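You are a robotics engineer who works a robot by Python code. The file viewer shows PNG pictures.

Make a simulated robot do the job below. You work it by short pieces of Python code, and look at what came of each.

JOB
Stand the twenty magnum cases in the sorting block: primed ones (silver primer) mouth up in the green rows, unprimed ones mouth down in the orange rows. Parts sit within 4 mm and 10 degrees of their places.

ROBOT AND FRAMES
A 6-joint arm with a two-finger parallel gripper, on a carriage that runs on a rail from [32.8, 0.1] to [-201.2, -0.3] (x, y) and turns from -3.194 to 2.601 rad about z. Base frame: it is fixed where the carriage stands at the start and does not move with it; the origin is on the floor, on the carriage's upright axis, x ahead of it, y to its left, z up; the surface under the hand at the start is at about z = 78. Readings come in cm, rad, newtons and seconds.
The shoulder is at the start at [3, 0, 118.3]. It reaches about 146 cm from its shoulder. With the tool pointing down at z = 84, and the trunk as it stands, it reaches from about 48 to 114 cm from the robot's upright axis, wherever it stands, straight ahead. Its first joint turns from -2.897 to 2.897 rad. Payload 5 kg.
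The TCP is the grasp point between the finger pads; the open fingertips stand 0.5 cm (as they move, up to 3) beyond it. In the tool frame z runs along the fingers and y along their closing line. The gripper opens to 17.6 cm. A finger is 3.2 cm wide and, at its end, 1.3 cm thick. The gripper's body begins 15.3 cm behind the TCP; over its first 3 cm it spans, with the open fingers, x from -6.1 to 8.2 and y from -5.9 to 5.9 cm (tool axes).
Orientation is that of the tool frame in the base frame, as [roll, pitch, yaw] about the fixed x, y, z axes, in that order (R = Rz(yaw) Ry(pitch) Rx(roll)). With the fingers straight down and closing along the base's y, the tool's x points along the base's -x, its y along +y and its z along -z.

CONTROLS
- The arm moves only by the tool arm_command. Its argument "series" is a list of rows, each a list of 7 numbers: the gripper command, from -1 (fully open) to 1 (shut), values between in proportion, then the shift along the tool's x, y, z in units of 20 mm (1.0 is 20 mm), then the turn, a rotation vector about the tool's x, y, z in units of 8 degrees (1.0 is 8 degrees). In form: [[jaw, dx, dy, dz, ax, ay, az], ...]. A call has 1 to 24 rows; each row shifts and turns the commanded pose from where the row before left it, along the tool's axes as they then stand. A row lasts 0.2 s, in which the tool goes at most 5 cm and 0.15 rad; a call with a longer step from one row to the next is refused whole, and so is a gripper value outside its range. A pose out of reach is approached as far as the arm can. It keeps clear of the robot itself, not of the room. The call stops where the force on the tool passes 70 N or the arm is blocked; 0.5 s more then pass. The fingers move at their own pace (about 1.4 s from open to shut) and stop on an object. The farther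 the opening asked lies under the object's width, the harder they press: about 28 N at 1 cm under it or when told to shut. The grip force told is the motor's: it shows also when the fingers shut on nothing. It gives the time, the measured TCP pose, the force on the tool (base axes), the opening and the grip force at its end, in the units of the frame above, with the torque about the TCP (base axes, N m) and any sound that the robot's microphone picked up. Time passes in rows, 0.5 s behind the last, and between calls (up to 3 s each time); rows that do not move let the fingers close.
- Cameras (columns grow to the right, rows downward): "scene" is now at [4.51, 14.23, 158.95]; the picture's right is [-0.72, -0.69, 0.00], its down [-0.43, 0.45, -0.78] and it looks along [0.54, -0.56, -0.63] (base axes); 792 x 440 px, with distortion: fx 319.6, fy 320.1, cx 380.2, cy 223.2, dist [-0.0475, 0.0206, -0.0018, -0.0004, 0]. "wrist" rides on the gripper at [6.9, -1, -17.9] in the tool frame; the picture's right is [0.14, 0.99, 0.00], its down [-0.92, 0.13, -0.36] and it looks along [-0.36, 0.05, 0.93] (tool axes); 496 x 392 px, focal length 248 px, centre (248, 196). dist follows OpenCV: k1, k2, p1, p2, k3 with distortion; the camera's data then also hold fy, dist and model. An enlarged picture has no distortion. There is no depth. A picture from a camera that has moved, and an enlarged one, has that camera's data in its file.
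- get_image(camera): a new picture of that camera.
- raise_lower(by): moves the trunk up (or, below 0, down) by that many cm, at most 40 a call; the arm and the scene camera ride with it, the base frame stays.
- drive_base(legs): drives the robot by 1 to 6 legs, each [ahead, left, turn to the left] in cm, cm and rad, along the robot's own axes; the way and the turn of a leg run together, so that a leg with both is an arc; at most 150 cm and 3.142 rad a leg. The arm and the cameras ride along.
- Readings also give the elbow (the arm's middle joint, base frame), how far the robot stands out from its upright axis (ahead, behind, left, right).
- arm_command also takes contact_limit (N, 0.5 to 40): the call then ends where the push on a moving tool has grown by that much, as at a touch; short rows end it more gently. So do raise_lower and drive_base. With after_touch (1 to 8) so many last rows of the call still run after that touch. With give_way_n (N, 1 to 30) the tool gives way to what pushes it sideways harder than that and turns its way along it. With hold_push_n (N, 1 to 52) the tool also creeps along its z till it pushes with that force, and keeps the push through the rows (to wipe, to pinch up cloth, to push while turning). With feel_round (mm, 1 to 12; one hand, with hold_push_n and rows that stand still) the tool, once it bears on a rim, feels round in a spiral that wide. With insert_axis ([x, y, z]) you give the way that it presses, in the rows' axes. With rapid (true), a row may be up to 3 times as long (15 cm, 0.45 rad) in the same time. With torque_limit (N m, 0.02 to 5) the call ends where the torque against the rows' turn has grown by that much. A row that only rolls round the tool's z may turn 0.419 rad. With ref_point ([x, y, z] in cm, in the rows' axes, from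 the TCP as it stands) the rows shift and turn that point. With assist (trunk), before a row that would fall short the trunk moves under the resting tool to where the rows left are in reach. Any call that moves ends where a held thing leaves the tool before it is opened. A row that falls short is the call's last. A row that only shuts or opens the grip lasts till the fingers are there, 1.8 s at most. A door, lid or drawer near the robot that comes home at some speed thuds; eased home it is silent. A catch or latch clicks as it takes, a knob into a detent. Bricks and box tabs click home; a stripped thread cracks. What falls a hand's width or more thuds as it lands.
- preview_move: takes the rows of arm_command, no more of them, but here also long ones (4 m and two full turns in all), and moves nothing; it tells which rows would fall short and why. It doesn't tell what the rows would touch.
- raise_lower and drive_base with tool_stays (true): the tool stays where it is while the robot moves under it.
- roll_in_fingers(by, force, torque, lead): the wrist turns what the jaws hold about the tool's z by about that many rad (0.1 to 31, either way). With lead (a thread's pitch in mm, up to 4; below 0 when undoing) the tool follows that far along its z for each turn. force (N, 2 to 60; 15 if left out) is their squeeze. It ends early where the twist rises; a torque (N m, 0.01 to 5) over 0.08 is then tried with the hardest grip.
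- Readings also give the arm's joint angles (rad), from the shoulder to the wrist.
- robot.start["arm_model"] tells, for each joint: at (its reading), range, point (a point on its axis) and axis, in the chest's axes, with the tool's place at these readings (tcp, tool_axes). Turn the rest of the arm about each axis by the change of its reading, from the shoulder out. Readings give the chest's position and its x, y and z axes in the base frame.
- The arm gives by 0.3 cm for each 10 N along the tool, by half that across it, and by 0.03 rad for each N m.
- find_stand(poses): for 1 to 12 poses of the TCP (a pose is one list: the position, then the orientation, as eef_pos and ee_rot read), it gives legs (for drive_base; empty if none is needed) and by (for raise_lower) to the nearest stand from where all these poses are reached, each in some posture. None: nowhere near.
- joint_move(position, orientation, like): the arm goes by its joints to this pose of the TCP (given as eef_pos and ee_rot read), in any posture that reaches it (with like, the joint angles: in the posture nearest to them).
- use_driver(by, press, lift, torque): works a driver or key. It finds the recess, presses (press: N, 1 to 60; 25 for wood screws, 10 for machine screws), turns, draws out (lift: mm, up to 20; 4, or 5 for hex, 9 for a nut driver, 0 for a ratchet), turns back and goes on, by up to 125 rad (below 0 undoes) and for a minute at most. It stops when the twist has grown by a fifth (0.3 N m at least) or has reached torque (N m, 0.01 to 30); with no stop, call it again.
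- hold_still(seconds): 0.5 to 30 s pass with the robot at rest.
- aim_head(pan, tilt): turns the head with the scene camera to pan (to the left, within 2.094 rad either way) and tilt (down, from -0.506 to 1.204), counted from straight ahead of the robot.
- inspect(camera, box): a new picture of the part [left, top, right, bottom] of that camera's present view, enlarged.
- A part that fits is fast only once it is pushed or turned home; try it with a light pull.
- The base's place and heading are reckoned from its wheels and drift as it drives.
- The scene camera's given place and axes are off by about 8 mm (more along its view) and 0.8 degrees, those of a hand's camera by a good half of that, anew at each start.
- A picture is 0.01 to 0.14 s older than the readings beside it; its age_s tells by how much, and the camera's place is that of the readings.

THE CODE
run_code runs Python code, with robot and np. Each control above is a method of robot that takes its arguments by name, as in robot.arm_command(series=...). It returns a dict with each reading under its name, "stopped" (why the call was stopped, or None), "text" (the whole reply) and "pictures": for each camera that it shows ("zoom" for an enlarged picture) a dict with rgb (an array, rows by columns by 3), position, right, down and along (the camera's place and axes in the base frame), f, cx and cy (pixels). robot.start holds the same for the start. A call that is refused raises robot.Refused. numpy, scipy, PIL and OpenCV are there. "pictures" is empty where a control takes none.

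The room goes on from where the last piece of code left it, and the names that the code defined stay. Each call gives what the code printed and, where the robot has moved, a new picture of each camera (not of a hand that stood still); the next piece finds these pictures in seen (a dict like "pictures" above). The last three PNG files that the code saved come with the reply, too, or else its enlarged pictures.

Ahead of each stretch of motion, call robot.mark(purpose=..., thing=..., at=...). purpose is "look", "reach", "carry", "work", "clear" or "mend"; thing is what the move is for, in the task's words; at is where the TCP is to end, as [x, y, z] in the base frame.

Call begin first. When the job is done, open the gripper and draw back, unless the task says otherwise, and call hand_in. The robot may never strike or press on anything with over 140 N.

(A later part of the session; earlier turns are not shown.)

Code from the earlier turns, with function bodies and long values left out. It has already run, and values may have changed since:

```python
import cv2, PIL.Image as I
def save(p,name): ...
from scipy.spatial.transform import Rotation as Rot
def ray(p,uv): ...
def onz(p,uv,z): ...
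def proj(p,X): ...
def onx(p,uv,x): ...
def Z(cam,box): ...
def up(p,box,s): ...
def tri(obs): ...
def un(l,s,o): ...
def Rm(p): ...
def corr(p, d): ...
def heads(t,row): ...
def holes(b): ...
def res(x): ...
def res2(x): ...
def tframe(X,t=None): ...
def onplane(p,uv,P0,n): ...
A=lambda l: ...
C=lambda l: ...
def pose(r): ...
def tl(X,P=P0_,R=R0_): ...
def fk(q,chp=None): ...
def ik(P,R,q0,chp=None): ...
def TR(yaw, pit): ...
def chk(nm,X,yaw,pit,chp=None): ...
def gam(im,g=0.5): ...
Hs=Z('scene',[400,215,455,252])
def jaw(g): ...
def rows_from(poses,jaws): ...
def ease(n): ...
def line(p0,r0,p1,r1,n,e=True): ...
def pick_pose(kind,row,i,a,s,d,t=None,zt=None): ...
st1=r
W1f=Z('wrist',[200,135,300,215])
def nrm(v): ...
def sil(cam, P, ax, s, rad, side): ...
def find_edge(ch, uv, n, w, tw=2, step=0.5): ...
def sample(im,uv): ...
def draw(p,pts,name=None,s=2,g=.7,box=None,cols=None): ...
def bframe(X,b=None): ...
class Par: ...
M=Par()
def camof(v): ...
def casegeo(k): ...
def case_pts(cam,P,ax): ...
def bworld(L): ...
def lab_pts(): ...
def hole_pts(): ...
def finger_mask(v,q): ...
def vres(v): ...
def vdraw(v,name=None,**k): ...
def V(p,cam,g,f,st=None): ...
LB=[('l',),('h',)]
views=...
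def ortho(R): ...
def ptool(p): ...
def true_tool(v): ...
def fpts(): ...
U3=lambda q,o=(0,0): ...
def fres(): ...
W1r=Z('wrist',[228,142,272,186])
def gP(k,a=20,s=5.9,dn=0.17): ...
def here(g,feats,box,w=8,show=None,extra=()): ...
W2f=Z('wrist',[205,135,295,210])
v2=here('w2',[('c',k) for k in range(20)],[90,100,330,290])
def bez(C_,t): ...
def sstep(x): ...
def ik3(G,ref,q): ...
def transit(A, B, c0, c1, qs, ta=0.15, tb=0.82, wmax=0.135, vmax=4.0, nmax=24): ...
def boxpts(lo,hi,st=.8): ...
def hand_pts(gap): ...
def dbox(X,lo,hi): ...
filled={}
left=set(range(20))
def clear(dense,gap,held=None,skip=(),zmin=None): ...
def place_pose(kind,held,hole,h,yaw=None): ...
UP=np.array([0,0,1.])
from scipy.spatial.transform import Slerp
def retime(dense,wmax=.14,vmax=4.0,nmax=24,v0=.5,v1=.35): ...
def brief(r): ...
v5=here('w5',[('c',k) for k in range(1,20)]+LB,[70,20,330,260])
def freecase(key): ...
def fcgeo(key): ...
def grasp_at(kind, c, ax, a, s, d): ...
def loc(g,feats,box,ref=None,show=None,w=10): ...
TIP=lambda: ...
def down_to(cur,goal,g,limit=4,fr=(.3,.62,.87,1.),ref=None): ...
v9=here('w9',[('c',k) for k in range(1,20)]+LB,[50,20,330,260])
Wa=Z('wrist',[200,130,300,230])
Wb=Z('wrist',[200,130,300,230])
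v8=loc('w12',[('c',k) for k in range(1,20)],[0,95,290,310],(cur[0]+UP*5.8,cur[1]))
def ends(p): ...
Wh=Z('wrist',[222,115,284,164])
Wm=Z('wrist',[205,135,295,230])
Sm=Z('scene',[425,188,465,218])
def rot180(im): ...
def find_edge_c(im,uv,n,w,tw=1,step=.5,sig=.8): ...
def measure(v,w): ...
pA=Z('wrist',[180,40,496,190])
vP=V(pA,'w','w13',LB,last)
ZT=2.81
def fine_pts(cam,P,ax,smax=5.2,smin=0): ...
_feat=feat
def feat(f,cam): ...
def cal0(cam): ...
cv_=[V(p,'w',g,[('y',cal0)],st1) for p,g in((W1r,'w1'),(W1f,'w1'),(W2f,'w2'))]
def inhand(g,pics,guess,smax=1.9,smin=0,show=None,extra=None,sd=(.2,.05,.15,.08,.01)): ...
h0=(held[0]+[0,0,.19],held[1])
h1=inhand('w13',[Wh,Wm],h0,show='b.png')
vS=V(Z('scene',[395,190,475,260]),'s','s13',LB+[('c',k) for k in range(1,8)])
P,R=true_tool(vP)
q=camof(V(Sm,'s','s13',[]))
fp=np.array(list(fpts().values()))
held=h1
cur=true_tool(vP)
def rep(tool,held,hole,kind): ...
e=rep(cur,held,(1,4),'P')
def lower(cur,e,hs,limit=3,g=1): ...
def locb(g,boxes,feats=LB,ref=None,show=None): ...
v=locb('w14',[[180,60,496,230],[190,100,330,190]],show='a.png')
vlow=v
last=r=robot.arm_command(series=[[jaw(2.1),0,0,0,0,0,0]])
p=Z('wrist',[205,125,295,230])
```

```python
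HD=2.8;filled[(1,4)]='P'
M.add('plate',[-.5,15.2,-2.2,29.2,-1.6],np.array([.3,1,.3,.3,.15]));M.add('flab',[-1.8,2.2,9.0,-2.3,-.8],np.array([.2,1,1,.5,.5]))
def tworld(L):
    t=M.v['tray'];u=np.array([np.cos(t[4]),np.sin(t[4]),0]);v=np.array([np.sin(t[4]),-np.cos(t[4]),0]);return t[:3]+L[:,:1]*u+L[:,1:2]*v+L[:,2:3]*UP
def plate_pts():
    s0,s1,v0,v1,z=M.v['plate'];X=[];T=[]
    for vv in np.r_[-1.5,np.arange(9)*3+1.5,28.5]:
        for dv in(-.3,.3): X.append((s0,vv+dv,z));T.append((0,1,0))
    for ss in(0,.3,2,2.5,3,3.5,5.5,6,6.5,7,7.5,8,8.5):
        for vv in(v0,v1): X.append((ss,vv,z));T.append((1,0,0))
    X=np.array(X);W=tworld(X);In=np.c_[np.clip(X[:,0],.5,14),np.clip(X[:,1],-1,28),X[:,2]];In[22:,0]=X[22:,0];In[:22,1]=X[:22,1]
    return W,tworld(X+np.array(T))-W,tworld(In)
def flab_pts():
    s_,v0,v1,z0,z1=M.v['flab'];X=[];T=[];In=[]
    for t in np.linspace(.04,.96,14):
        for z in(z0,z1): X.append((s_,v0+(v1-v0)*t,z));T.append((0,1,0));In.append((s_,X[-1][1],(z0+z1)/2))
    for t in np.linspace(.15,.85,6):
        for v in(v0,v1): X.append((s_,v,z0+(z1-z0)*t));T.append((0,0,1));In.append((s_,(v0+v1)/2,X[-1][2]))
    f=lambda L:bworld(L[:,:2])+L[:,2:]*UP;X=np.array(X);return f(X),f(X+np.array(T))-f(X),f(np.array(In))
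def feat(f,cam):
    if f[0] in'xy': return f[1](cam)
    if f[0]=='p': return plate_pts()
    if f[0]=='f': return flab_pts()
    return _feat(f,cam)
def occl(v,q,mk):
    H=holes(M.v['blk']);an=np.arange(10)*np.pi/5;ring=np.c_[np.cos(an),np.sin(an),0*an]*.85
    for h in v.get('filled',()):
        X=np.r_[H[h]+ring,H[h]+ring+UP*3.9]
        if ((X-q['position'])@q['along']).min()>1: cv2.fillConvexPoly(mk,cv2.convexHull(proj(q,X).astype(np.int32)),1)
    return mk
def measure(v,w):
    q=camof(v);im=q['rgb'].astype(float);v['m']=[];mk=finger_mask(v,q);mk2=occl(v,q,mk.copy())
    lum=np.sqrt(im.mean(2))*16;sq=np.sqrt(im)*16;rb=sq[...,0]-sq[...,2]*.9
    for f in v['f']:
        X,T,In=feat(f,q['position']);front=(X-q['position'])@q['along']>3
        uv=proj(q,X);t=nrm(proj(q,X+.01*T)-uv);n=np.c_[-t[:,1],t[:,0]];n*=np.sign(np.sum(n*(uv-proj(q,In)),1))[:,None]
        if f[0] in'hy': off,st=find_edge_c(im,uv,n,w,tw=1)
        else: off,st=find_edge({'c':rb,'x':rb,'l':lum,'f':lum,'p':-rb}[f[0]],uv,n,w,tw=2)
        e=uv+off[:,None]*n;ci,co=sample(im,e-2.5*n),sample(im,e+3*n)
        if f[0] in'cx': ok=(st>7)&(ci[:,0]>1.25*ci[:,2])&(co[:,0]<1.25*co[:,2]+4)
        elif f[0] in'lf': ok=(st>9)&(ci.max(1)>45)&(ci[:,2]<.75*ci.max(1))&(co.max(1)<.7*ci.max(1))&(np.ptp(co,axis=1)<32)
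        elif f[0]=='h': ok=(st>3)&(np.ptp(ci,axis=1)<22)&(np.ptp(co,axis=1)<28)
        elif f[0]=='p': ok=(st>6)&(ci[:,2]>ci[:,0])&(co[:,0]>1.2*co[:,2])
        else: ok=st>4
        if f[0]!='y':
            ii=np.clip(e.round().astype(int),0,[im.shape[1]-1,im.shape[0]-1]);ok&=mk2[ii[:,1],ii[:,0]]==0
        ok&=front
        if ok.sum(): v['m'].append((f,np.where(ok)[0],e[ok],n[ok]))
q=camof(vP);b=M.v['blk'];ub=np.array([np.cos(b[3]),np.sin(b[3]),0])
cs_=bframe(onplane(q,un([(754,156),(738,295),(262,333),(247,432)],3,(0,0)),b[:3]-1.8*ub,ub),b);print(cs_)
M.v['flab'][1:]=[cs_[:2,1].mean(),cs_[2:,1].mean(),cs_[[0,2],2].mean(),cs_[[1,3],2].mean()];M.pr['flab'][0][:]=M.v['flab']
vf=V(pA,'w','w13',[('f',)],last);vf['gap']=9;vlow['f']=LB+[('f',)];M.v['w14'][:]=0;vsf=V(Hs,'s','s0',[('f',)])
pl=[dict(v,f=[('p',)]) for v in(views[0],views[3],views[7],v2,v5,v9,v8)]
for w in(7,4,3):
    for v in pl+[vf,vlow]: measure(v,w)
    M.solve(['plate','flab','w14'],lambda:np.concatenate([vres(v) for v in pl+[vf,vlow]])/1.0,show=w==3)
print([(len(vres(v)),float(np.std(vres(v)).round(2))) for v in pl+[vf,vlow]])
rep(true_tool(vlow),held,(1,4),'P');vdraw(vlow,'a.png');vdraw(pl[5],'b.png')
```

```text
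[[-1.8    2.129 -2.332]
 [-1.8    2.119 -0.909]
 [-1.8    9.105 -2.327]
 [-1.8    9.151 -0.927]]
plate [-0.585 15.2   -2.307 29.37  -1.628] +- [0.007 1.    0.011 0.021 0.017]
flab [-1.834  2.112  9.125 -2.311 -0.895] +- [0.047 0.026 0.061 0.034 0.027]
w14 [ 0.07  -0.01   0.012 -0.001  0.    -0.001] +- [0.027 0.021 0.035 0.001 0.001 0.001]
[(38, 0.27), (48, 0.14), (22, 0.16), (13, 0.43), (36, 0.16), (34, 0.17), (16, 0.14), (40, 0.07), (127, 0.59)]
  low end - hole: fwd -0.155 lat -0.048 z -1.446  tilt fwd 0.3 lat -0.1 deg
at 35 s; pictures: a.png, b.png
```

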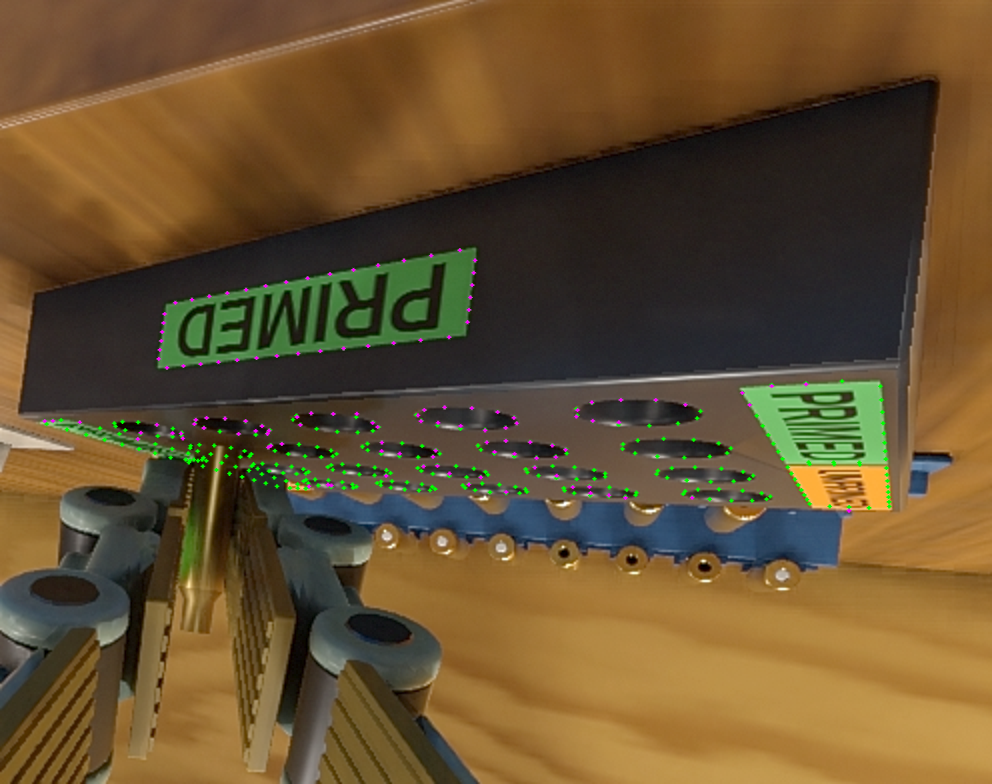

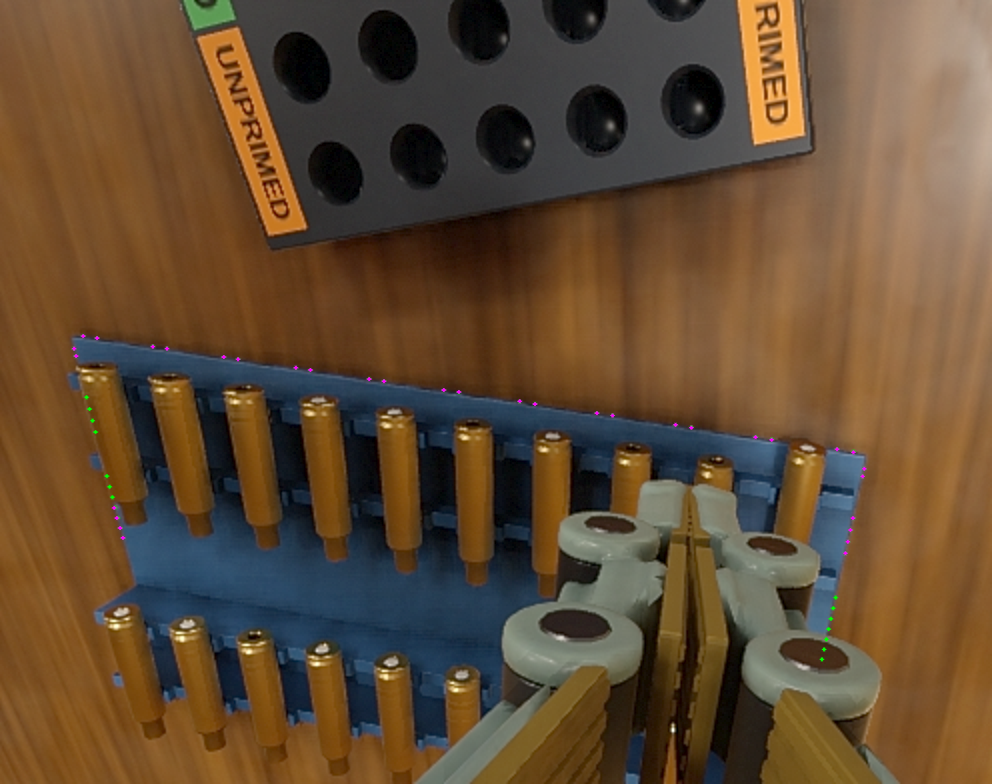

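```python
KIND=dict(zip(range(20),'PUUPUPPUUU'+'PUUUPPPUPP'))
CMD=true_tool(vlow);MOV=[]
def go(rows,**kw):
    global last,CMD
    P,R=CMD
    for w in rows: P=P+R@np.array(w[1:4])*2;R=R@Rot.from_rotvec(np.array(w[4:])*np.radians(8)).as_matrix()
    last=robot.arm_command(series=rows,**kw);CMD=(P,R);brief(last)
    if last['stopped']: CMD=pose(last)
    MOV.append(dict(rows=rows,kw=kw,cmd=CMD,r={k:v for k,v in last.items() if k!='pictures'}));return last
def note_true(v,ref=None):
    T=true_tool(v);MOV[-1]['true']=T;t=TIP();e=T[0]+T[1]@t-CMD[0]-CMD[1]@t
    s_='  true-cmd tip %s rot %s'%(e.round(2),Rot.from_matrix(T[1]@CMD[1].T).as_rotvec().round(3))
    if ref is not None:
        e=T[0]+T[1]@t-ref[0]-ref[1]@t;s_+=' | off target: along %.2f lateral %.3f z %.2f'%(e@np.cross(ref[1][:,1],UP),e@ref[1][:,1],e[2])
    print(s_);return T
def gpose(k,a=None,d=1.0):
    c,ax=casegeo(k)
    if KIND[k]=='P': a=a or 22;s_=4.17-.17-(d-.3)*np.tan(np.radians(a))
    else: a=a or 45;s_=1.35+.2+(d-.3)*np.tan(np.radians(a))
    return grasp_at(KIND[k],c,ax,a,s_,d)
def plan_reach(k,G,gap0=2.1):
    A=CMD;back=-nrm(A[1][:,2]*[1,1,0]);tgt=(G[0]+UP*2.1,G[1])
    ps,dense,info=transit(A,tgt,[back*3.5+UP*1.0,back*4.5+UP*4,back*2+UP*10],[UP*10,UP*5,UP*2.5],last['joint angles'],ta=.12,tb=.85)
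    ps=retime(dense,wmax=.135,v0=.5,v1=.2,nmax=23);n=len(ps)-1
    print('reach',k,KIND[k],n,'rows',info['qb'],clear(dense,gap0)[:4])
    return rows_from(ps,[jaw(gap0)]*5+[jaw(1.7)]*24),tgt
def loct(g,k,ref,show=None):
    fe=[('c',i) for i in left]+[('p',)]+LB
    vs_=[V(Z('wrist',b),'w',g,fe,last) for b in([0,60,270,300],[226,60,496,300],[190,100,310,240])];M.pr[g][1][:]=[.1,.1,.1,.0012,.0012,.0012]
    for v in vs_: v['tool']=ptool(v['p']);v['filled']=list(filled)
    for w in(6,3):
        for v in vs_: measure(v,w*max(1,v['p']['f']/600))
        M.solve([g],lambda:np.concatenate([vres(v) for v in vs_])/1.2)
    print(g,[(len(vres(v)),float(np.std(vres(v)).round(2))) for v in vs_ if v['m']],M.v[g].round(3)[:3],'sd',M.sd[g][:3].round(2))
    if show: save(np.hstack([vdraw(v,s=1) for v in vs_[:2]]+[vdraw(vs_[2],s=1)]),show)
    return note_true(vs_[0],ref),vs_
k=1;G=gpose(k);print(clear([G],1.7,skip=[k])[:4])
rows,tgt=plan_reach(k,G)
robot.mark(purpose='reach',thing='unprimed magnum case',at=list(map(float,G[0])))
go(rows);T,vs_=loct('w15',k,tgt,'a.png')
p=Z('wrist',[200,120,300,220]);save(gam(up(p,(0,0,496,392),2),.7),'b.png')
```

```text
[(-0.05, 'fing', 'c2', 0), (0.14, 'fing', 'rails0', 0), (0.6, 'fing', 'desk', 0), (1.97, 'fing', 'c3', 0)]
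reach 1 U 13 rows [ 0.17  0.9   0.    2.21 -0.8  -0.77  0.03] [(0.31, 'fing', 'h14', 0), (0.38, 'fing', 'block', 0), (0.6, 'fing', 'c2', 80), (0.84, 'fing', 'c1', 80)]
38.2 pos [94.61, -49.12, 81.59] F [0.7, 0.3, -0.2] gap 1.67 0.0 stop: None q [0.164, 0.953, 0.0, 2.199, -0.766, -0.794, -0.007] chest [29.93, 0.16, 118.21] {}
w15 [(262, 0.58), (67, 0.67), (79, 0.73)] [-0.017  0.117  0.067] sd [0.02 0.02 0.02]
  true-cmd tip [0.29 0.03 0.04] rot [ 0.001  0.    -0.004] | off target: along 0.29 lateral 0.051 z 0.04
at 38 s; pictures: scene, wrist, a.png, b.png
```

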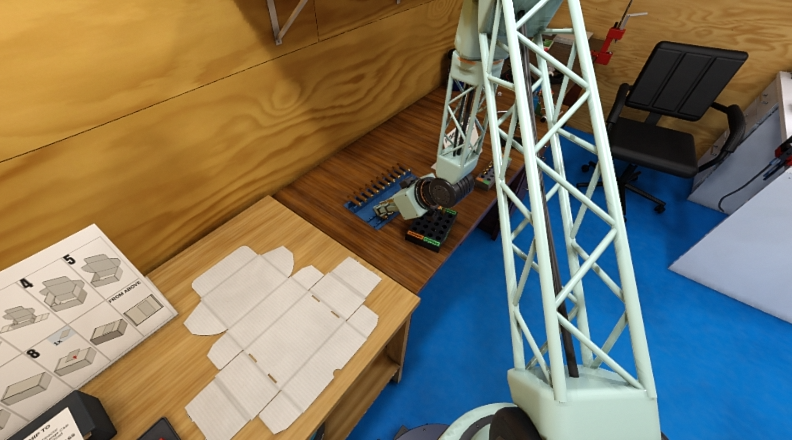

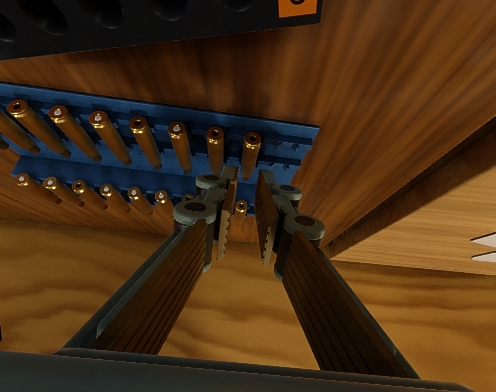

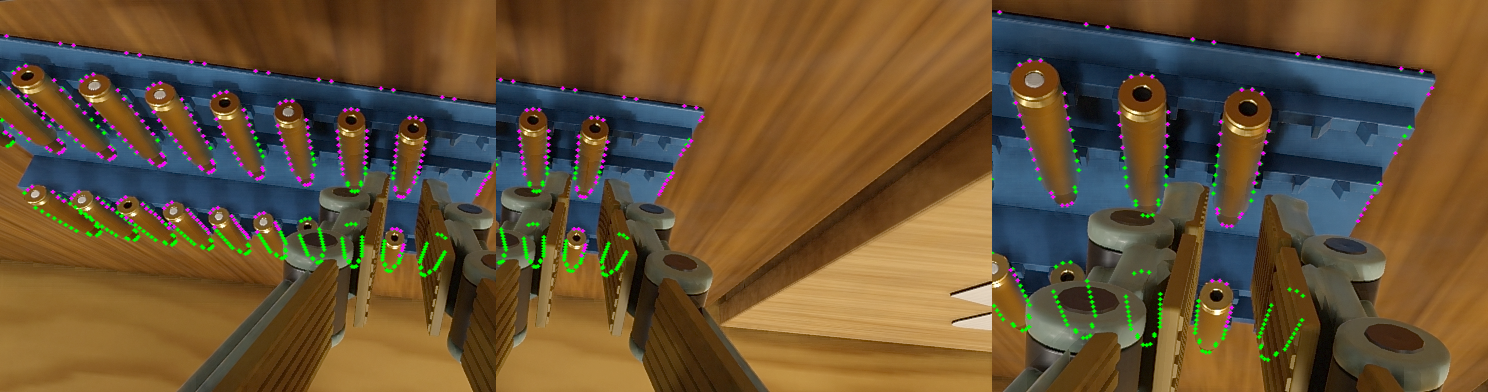

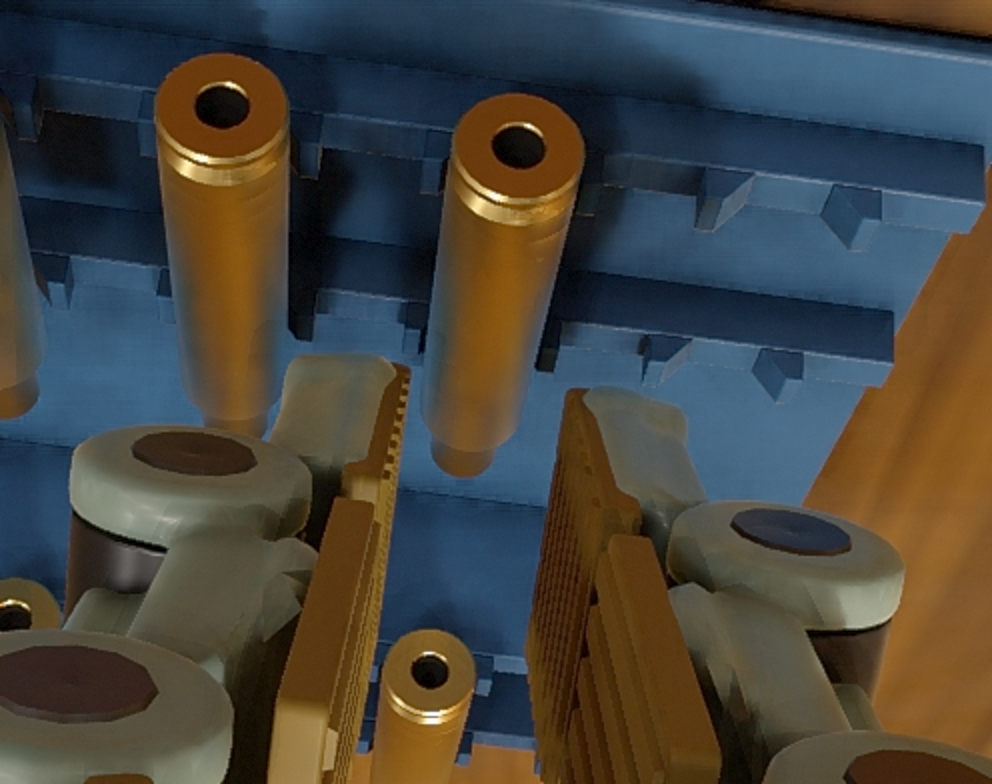

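```python
def descend(T,G,g=jaw(1.7),limit=4,fr=(.3,.62,.87,1.),gain=1.):
    t=TIP();d=G[0]+G[1]@t-T[0]-T[1]@t;d[:2]*=gain
    ps=[CMD]+[(CMD[0]+np.r_[d[:2]*min(1,f/fr[0]),d[2]*f],CMD[1]) for f in fr]
    return go(rows_from(ps,[g]*len(fr)),contact_limit=limit)
descend(T,G,gain=.8);T,vs_=loct('w16',k,G)
p=Z('wrist',[200,130,300,230]);save(gam(up(p,(0,0,496,392),2),.7),'b.png')
save(gam(Z('scene',[355,185,415,228])['rgb'],.7),'c.png')
```

```text
39.5 pos [94.23, -49.06, 79.4] F [0.2, 1.0, 0.1] gap 1.67 0.0 stop: None q [0.169, 0.99, 0.0, 2.194, -0.75, -0.817, -0.038] chest [29.93, 0.14, 118.21] {}
w16 [(211, 0.85), (40, 0.83), (52, 1.06)] [-0.13  -0.011 -0.017] sd [0.02 0.02 0.02]
  true-cmd tip [0.08 0.03 0.04] rot [ 0.002 -0.003 -0.003] | off target: along -0.15 lateral -0.004 z 0.00
at 40 s; pictures: scene, wrist, b.png, c.png
```

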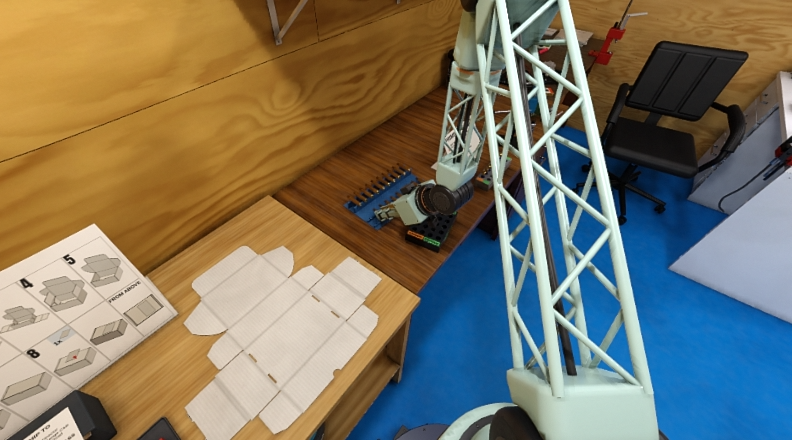

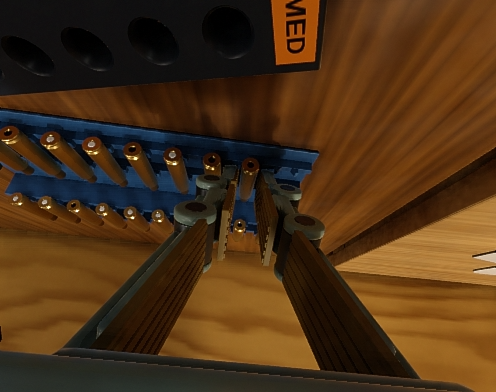

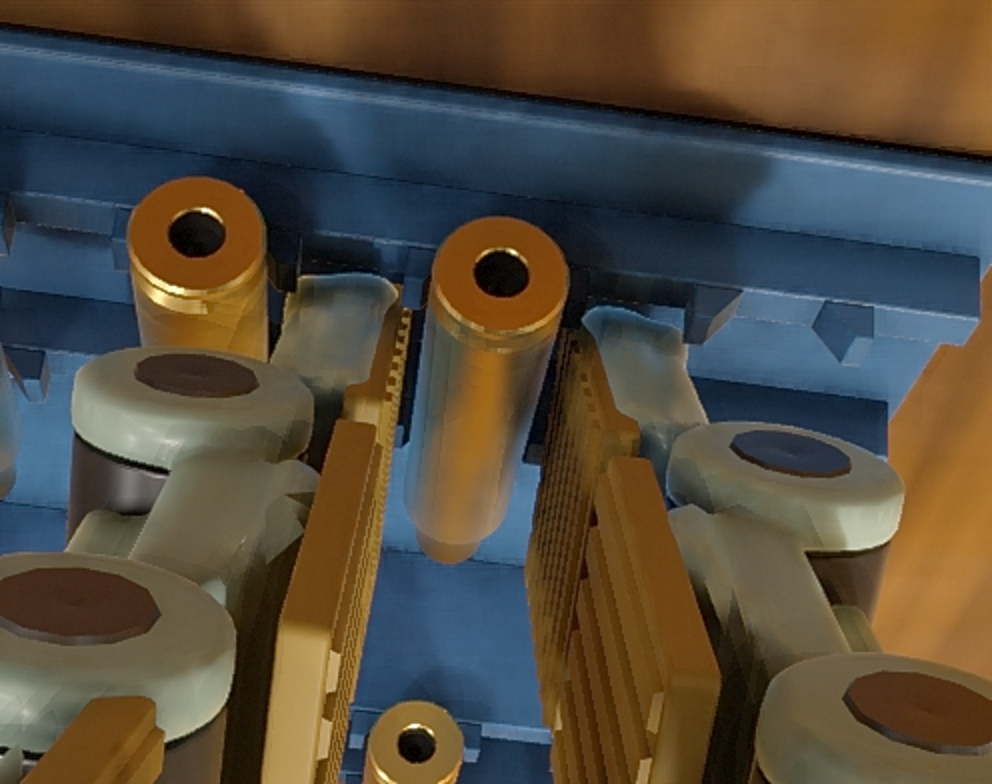

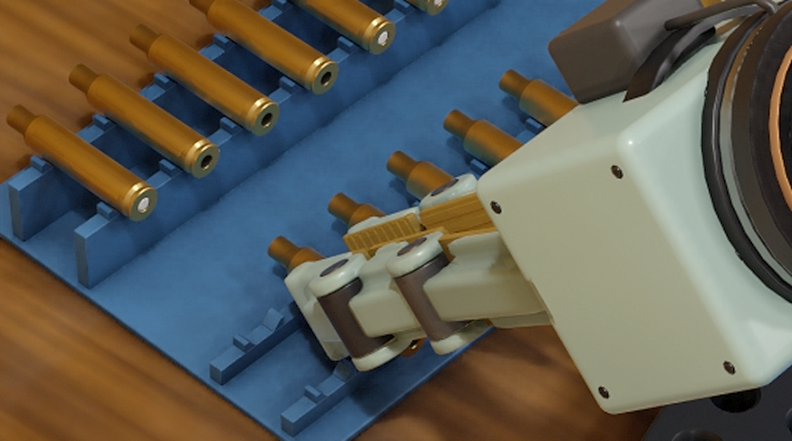

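```python
def retime(dense,wmax=.14,vmax=4.0,nmax=24,v0=.5,v1=.35,a0=.9,a1=.7):
    Rs=Rot.from_matrix(np.array([d[1] for d in dense]));Ps=np.array([d[0] for d in dense]);t=np.arange(len(dense))
    dp=np.linalg.norm(np.diff(Ps,axis=0),axis=1);dr=(Rs[:-1].inv()*Rs[1:]).magnitude();mid=lambda a:(a[1:]+a[:-1])/2
    L=np.r_[0,np.cumsum(dp)];A_=np.r_[0,np.cumsum(dr)]
    vl=mid(np.minimum(vmax,np.minimum(np.sqrt(v0**2+2*a0*L),np.sqrt(v1**2+2*a1*(L[-1]-L)))))
    wl=mid(np.minimum(wmax,np.minimum(np.sqrt(.045**2+2*.045*A_),np.sqrt(.04**2+2*.045*(A_[-1]-A_)))))
    T=np.r_[0,np.cumsum(((dp/vl)**6+(dr/wl)**6)**(1/6))];n=min(nmax,int(np.ceil(T[-1])))
    tk=np.interp(np.linspace(0,T[-1],n+1),T,t);Rk=Slerp(t,Rs)(tk).as_matrix()
    Pk=np.stack([np.interp(tk,t,Ps[:,i]) for i in range(3)],1);ps=list(zip(Pk,Rk));ps[0]=dense[0];ps[-1]=dense[-1]
    return ps
def held_from(T,k):
    c,ax=casegeo(k);return (T[1].T@(c-T[0]))*[1,0,1],nrm((T[1].T@ax)*[1,0,1])
def plan_carry(k,held,hole,h=1.0,hi=7,yaw=None):
    tgt=place_pose(KIND[k],held,hole,h,yaw)
    ps,dense,info=transit(CMD,tgt,[UP*4,UP*8,UP*10],[UP*hi,UP*hi*.7,UP*2],last['joint angles'],ta=.11,tb=.85)
    ps=retime(dense,wmax=.12,v0=.35,v1=.2,a0=.25,nmax=24);rows=rows_from(ps,[1]*24);A_=np.array(rows)
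    print('carry',k,KIND[k],hole,len(rows),'rows, max',(np.linalg.norm(A_[:,1:4],axis=1)*2).max().round(1),(np.linalg.norm(A_[:,4:],axis=1)*np.radians(8)).max().round(3),info['qb'],clear(dense[4:],1.32,held,skip=[k])[:4])
    return rows,tgt
held=held_from(T,k);print(held);hole=(2,0)
rows,tgt=plan_carry(k,held,hole)
go([[1,0,0,0,0,0,0]]);Wa=Z('wrist',[215,145,285,215])
robot.mark(purpose='carry',thing='unprimed magnum case',at=list(map(float,tgt[0]-UP*2.8)))
go(rows);left.discard(k)
Wb=Z('wrist',[215,145,285,215]);save(gam(np.hstack([Wa['rgb'],Wb['rgb']]),.7),'b.png')
save(gam(up(Z('wrist',[150,110,400,310]),(0,0,496,392),2),.6),'a.png')
save(gam(Z('scene',[395,195,465,255])['rgb'],.7),'c.png')
```

```text
(array([ 2.37 , -0.   ,  0.615]), array([-0.705,  0.   ,  0.709]))
carry 1 U (2, 0) 23 rows, max 1.4 0.119 [ 0.05  1.08  0.    1.37 -0.1   1.47 -0.09] [(0.38, 'fing', 'c2', 0), (0.94, 'fing', 'rails0', 0), (0.99, 'case', 'rails0', 0), (1.0, 'case', 'block', 76)]
40.3 pos [94.23, -49.06, 79.4] F [0.3, -0.6, 0.2] gap 1.33 27.5 stop: None q [0.169, 0.99, 0.0, 2.194, -0.75, -0.817, -0.038] chest [29.93, 0.15, 118.21] {}
45.4 pos [81.07, -51.7, 85.4] F [-1.8, 0.1, -0.4] gap 1.33 28.2 stop: None q [0.051, 1.108, 0.0, 1.367, -0.101, 1.438, -0.093] chest [29.93, 0.15, 118.21] {}
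at 45 s; pictures: scene, wrist, b.png, a.png, c.png
```

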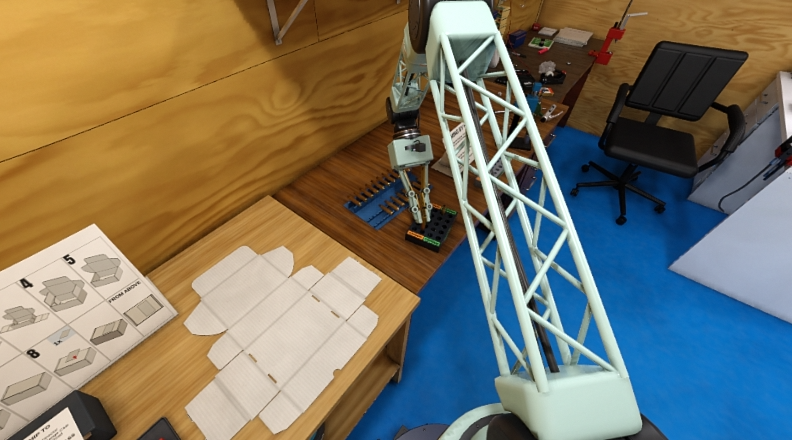

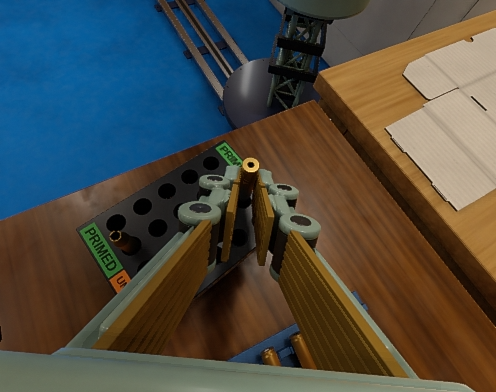

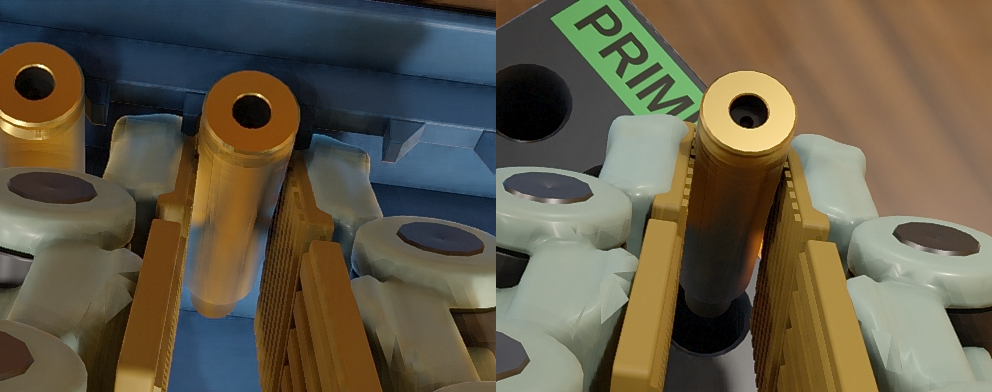

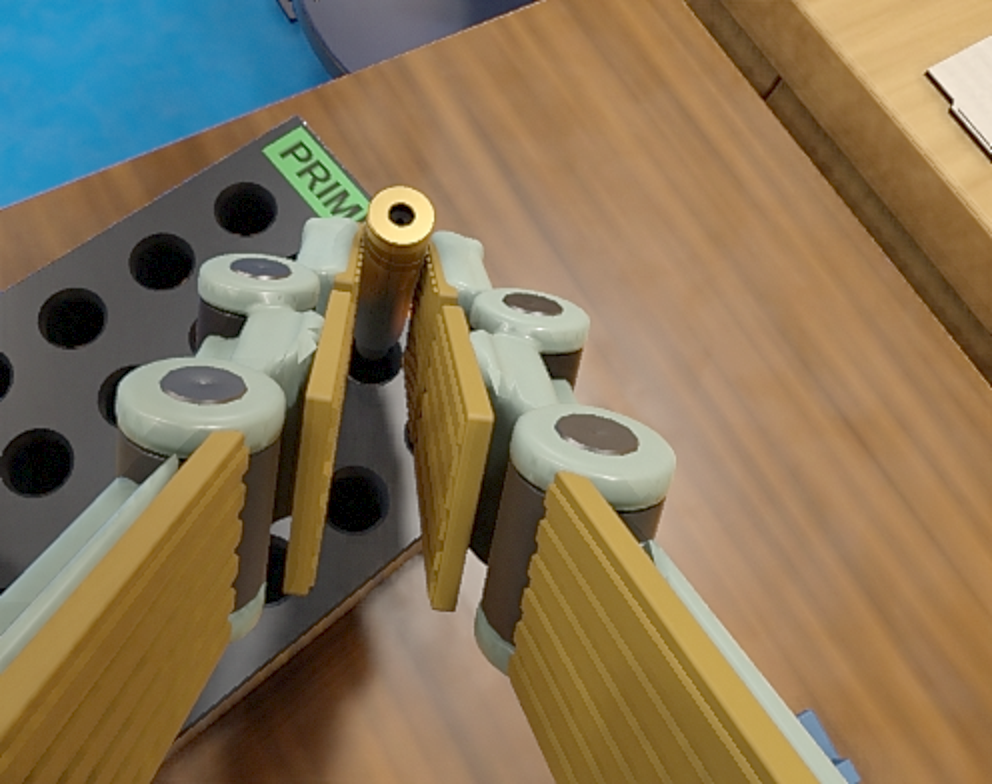

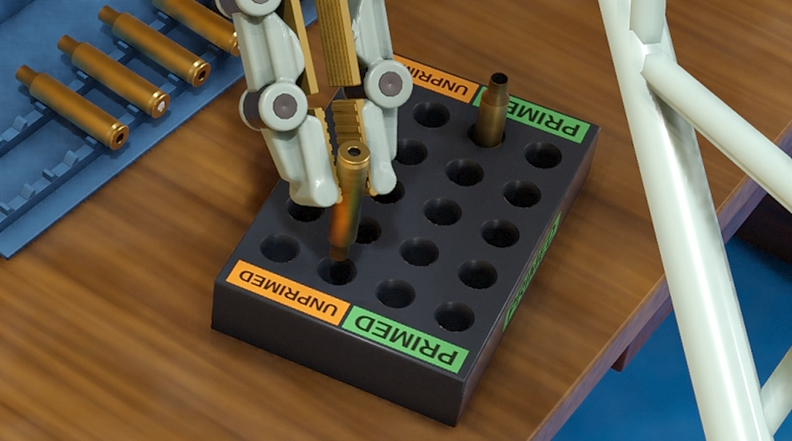

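```python
def locb(g,kind,show=None):
    boxes=[[170,40,496,200],[150,80,350,200]] if kind=='P' else [[60,90,300,310],[200,90,440,310]]
    fe=LB+([('f',)] if kind=='P' else [])
    vs_=[V(Z('wrist',b),'w',g,fe,last) for b in boxes];M.pr[g][1][:]=[.1,.1,.1,.0012,.0012,.0012]
    for v in vs_: v['tool']=ptool(v['p']);v['filled']=list(filled)
    for w in(7,4,3):
        for v in vs_: measure(v,w)
        M.solve([g],lambda:np.concatenate([vres(v) for v in vs_])/1.2)
    print(g,[(len(vres(v)),float(np.std(vres(v)).round(2))) for v in vs_ if v['m']],M.v[g].round(3)[:3],'sd',M.sd[g][:3].round(2))
    if show: save(np.hstack([vdraw(v,s=2) for v in vs_]),show)
    return note_true(vs_[0]),vs_
def scene_blk(g):
    v=V(Z('scene',[390,185,470,258]),'s',g,LB);v['filled']=list(filled);M.pr[g][1][:]=[.05,.05,.05,.001,.001,.001]
    for w in(5,3): measure(v,w);M.solve([g],lambda:vres(v)/1.5)
    return v
def outline(q,T,held): return proj(q,fine_pts(q['position'],T[0]+T[1]@held[0],T[1]@held[1])[0])
T,vs_=locb('w17','U','a.png');e=rep(T,held,hole,'U')
q=camof(V(Wb,'w','w17',[]));i1=draw(q,[outline(q,T,held)],s=2)
vS=scene_blk('s17');q=camof(vS);c0=proj(q,T[0]+T[1]@(held[0]+held[1]*3.3))[0].astype(int);i2=draw(q,[outline(q,T,held)],s=4,box=(c0[0]-98,c0[1]-98,c0[0]+98,c0[1]+98))
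save(np.hstack([i1,i2]),'b.png');print(M.v['s17'])
```

```text
w17 [(76, 0.35), (30, 0.4)] [ 0.052 -0.093 -0.105] sd [0.03 0.03 0.04]
  true-cmd tip [ 0.1  -0.05  0.02] rot [ 0.001 -0.006  0.001]
  low end - hole: fwd -0.119 lat 0.034 z 1.023  tilt fwd 0.2 lat 0.0 deg
[ 0.002 -0.004  0.006  0.    -0.     0.   ]
at 45 s; pictures: a.png, b.png
```

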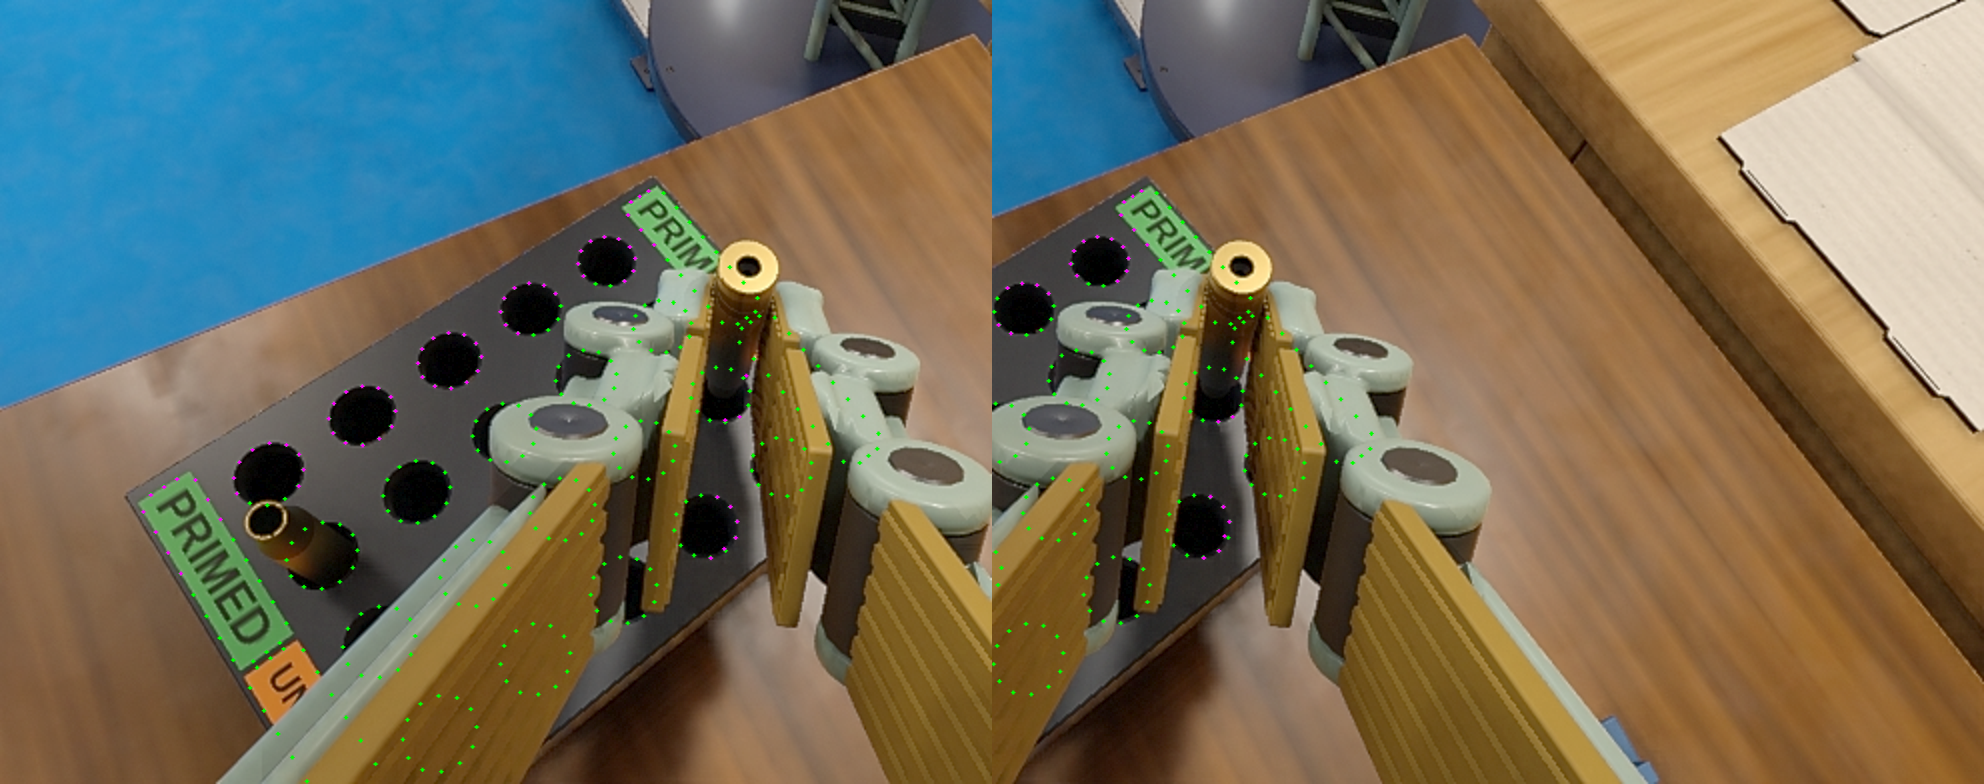

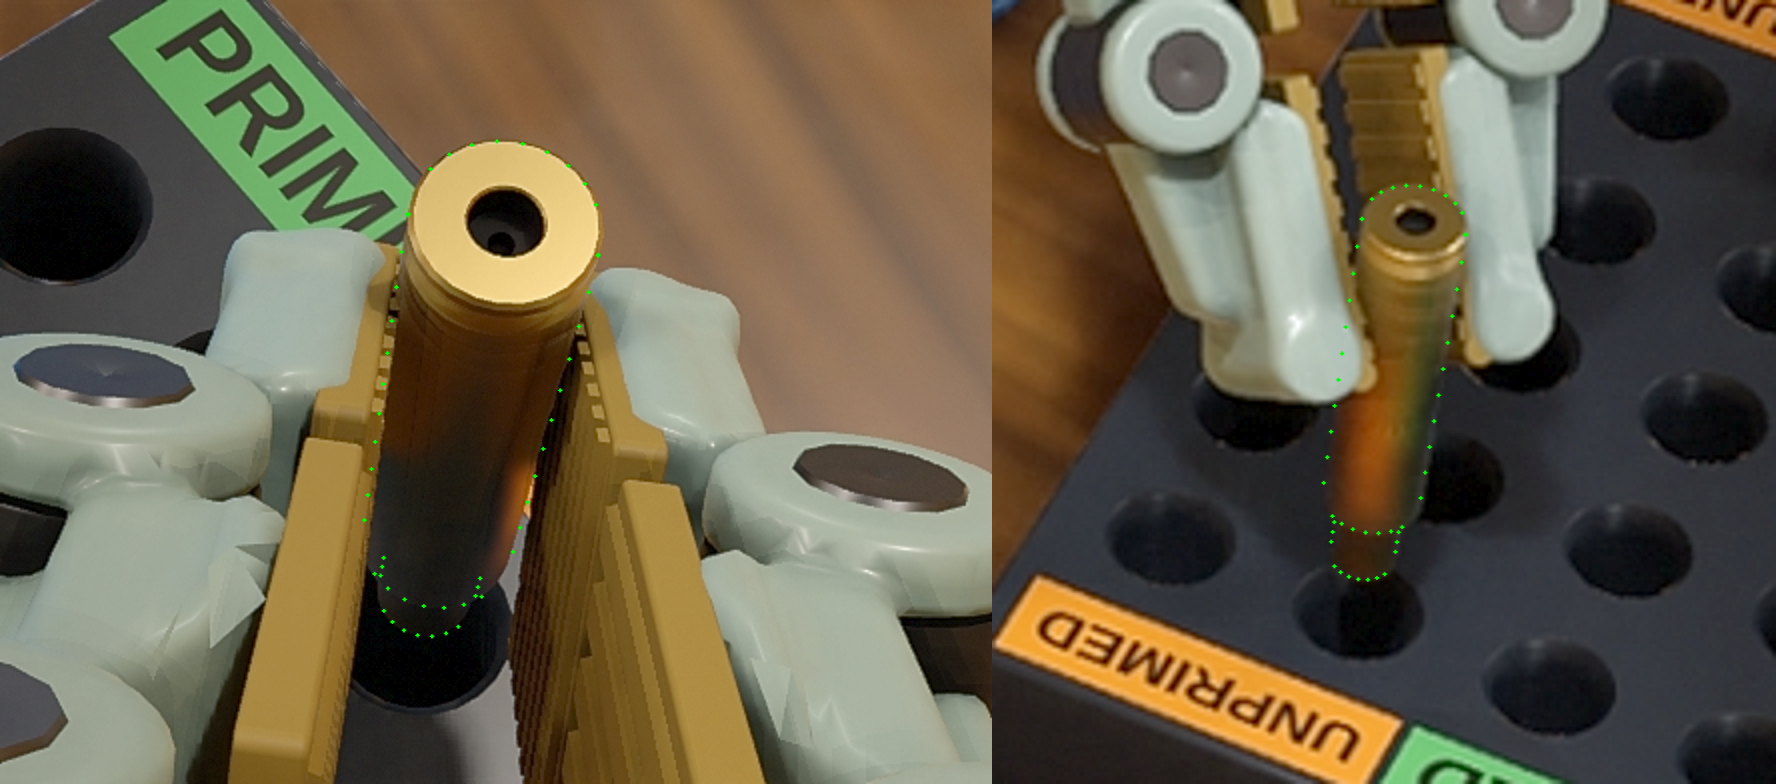

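```python
def depth_for(kind,held,m=.22):
    c,ax=held
    if kind=='P': return (np.array([1.6,0,ZT])-c)@ax-m
    return 6.53-(np.array([-1.6,0,ZT])-c)@ax-m
def lower(e,dep,gain=.8,limit=3):
    h0=e[2];n=int(np.ceil((h0+dep)/.5))+1;f=np.linspace(0,1,n+1)[1:];f=np.r_[np.linspace(0,1-.15/(h0+dep),n)[1:],1.]
    ps=[CMD]+[(CMD[0]+np.r_[-e[:2]*gain,-(h0+dep)*x],CMD[1]) for x in f]
    return go(rows_from(ps,[1]*len(f)),contact_limit=limit)
dep=depth_for('U',held);print(dep)
lower(e,dep);T,vs_=locb('w18','U');e=rep(T,held,hole,'U')
Wa=Z('wrist',[215,145,285,215]);Sa=Z('scene',[400,200,455,245])
if not last['stopped'] and e[2]<-1.5:
    robot.mark(purpose='clear',thing='unprimed magnum case',at=list(map(float,CMD[0])))
    go([[jaw(2.1),0,0,0,0,0,0]]);filled[hole]='U'
Wb=Z('wrist',[215,145,285,215]);Sb=Z('scene',[400,200,455,245])
save(gam(np.hstack([Wa['rgb'],Wb['rgb']]),.7),'b.png');save(gam(np.hstack([Sa['rgb'],Sb['rgb']]),.7),'c.png')
```

```text
1.9547374604598768
47.2 pos [80.93, -51.8, 82.16] F [0.6, -0.2, 0.0] gap 1.33 27.9 stop: None q [0.052, 1.145, 0.0, 1.356, -0.101, 1.414, -0.091] chest [29.94, 0.13, 118.21] {}
w18 [(97, 0.34), (42, 0.42)] [ 0.046 -0.073 -0.013] sd [0.03 0.03 0.03]
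  true-cmd tip [ 0.13 -0.13 -0.01] rot [ 0.001 -0.006 -0.   ]
  low end - hole: fwd -0.102 lat -0.050 z -1.992  tilt fwd 0.3 lat 0.0 deg
47.9 pos [80.92, -51.79, 82.19] F [-0.2, 0.6, 0.0] gap 2.12 0.1 stop: None q [0.052, 1.15, 0.0, 1.349, -0.101, 1.424, -0.093] chest [29.93, 0.15, 118.21] {}
at 48 s; pictures: scene, wrist, b.png, c.png
```

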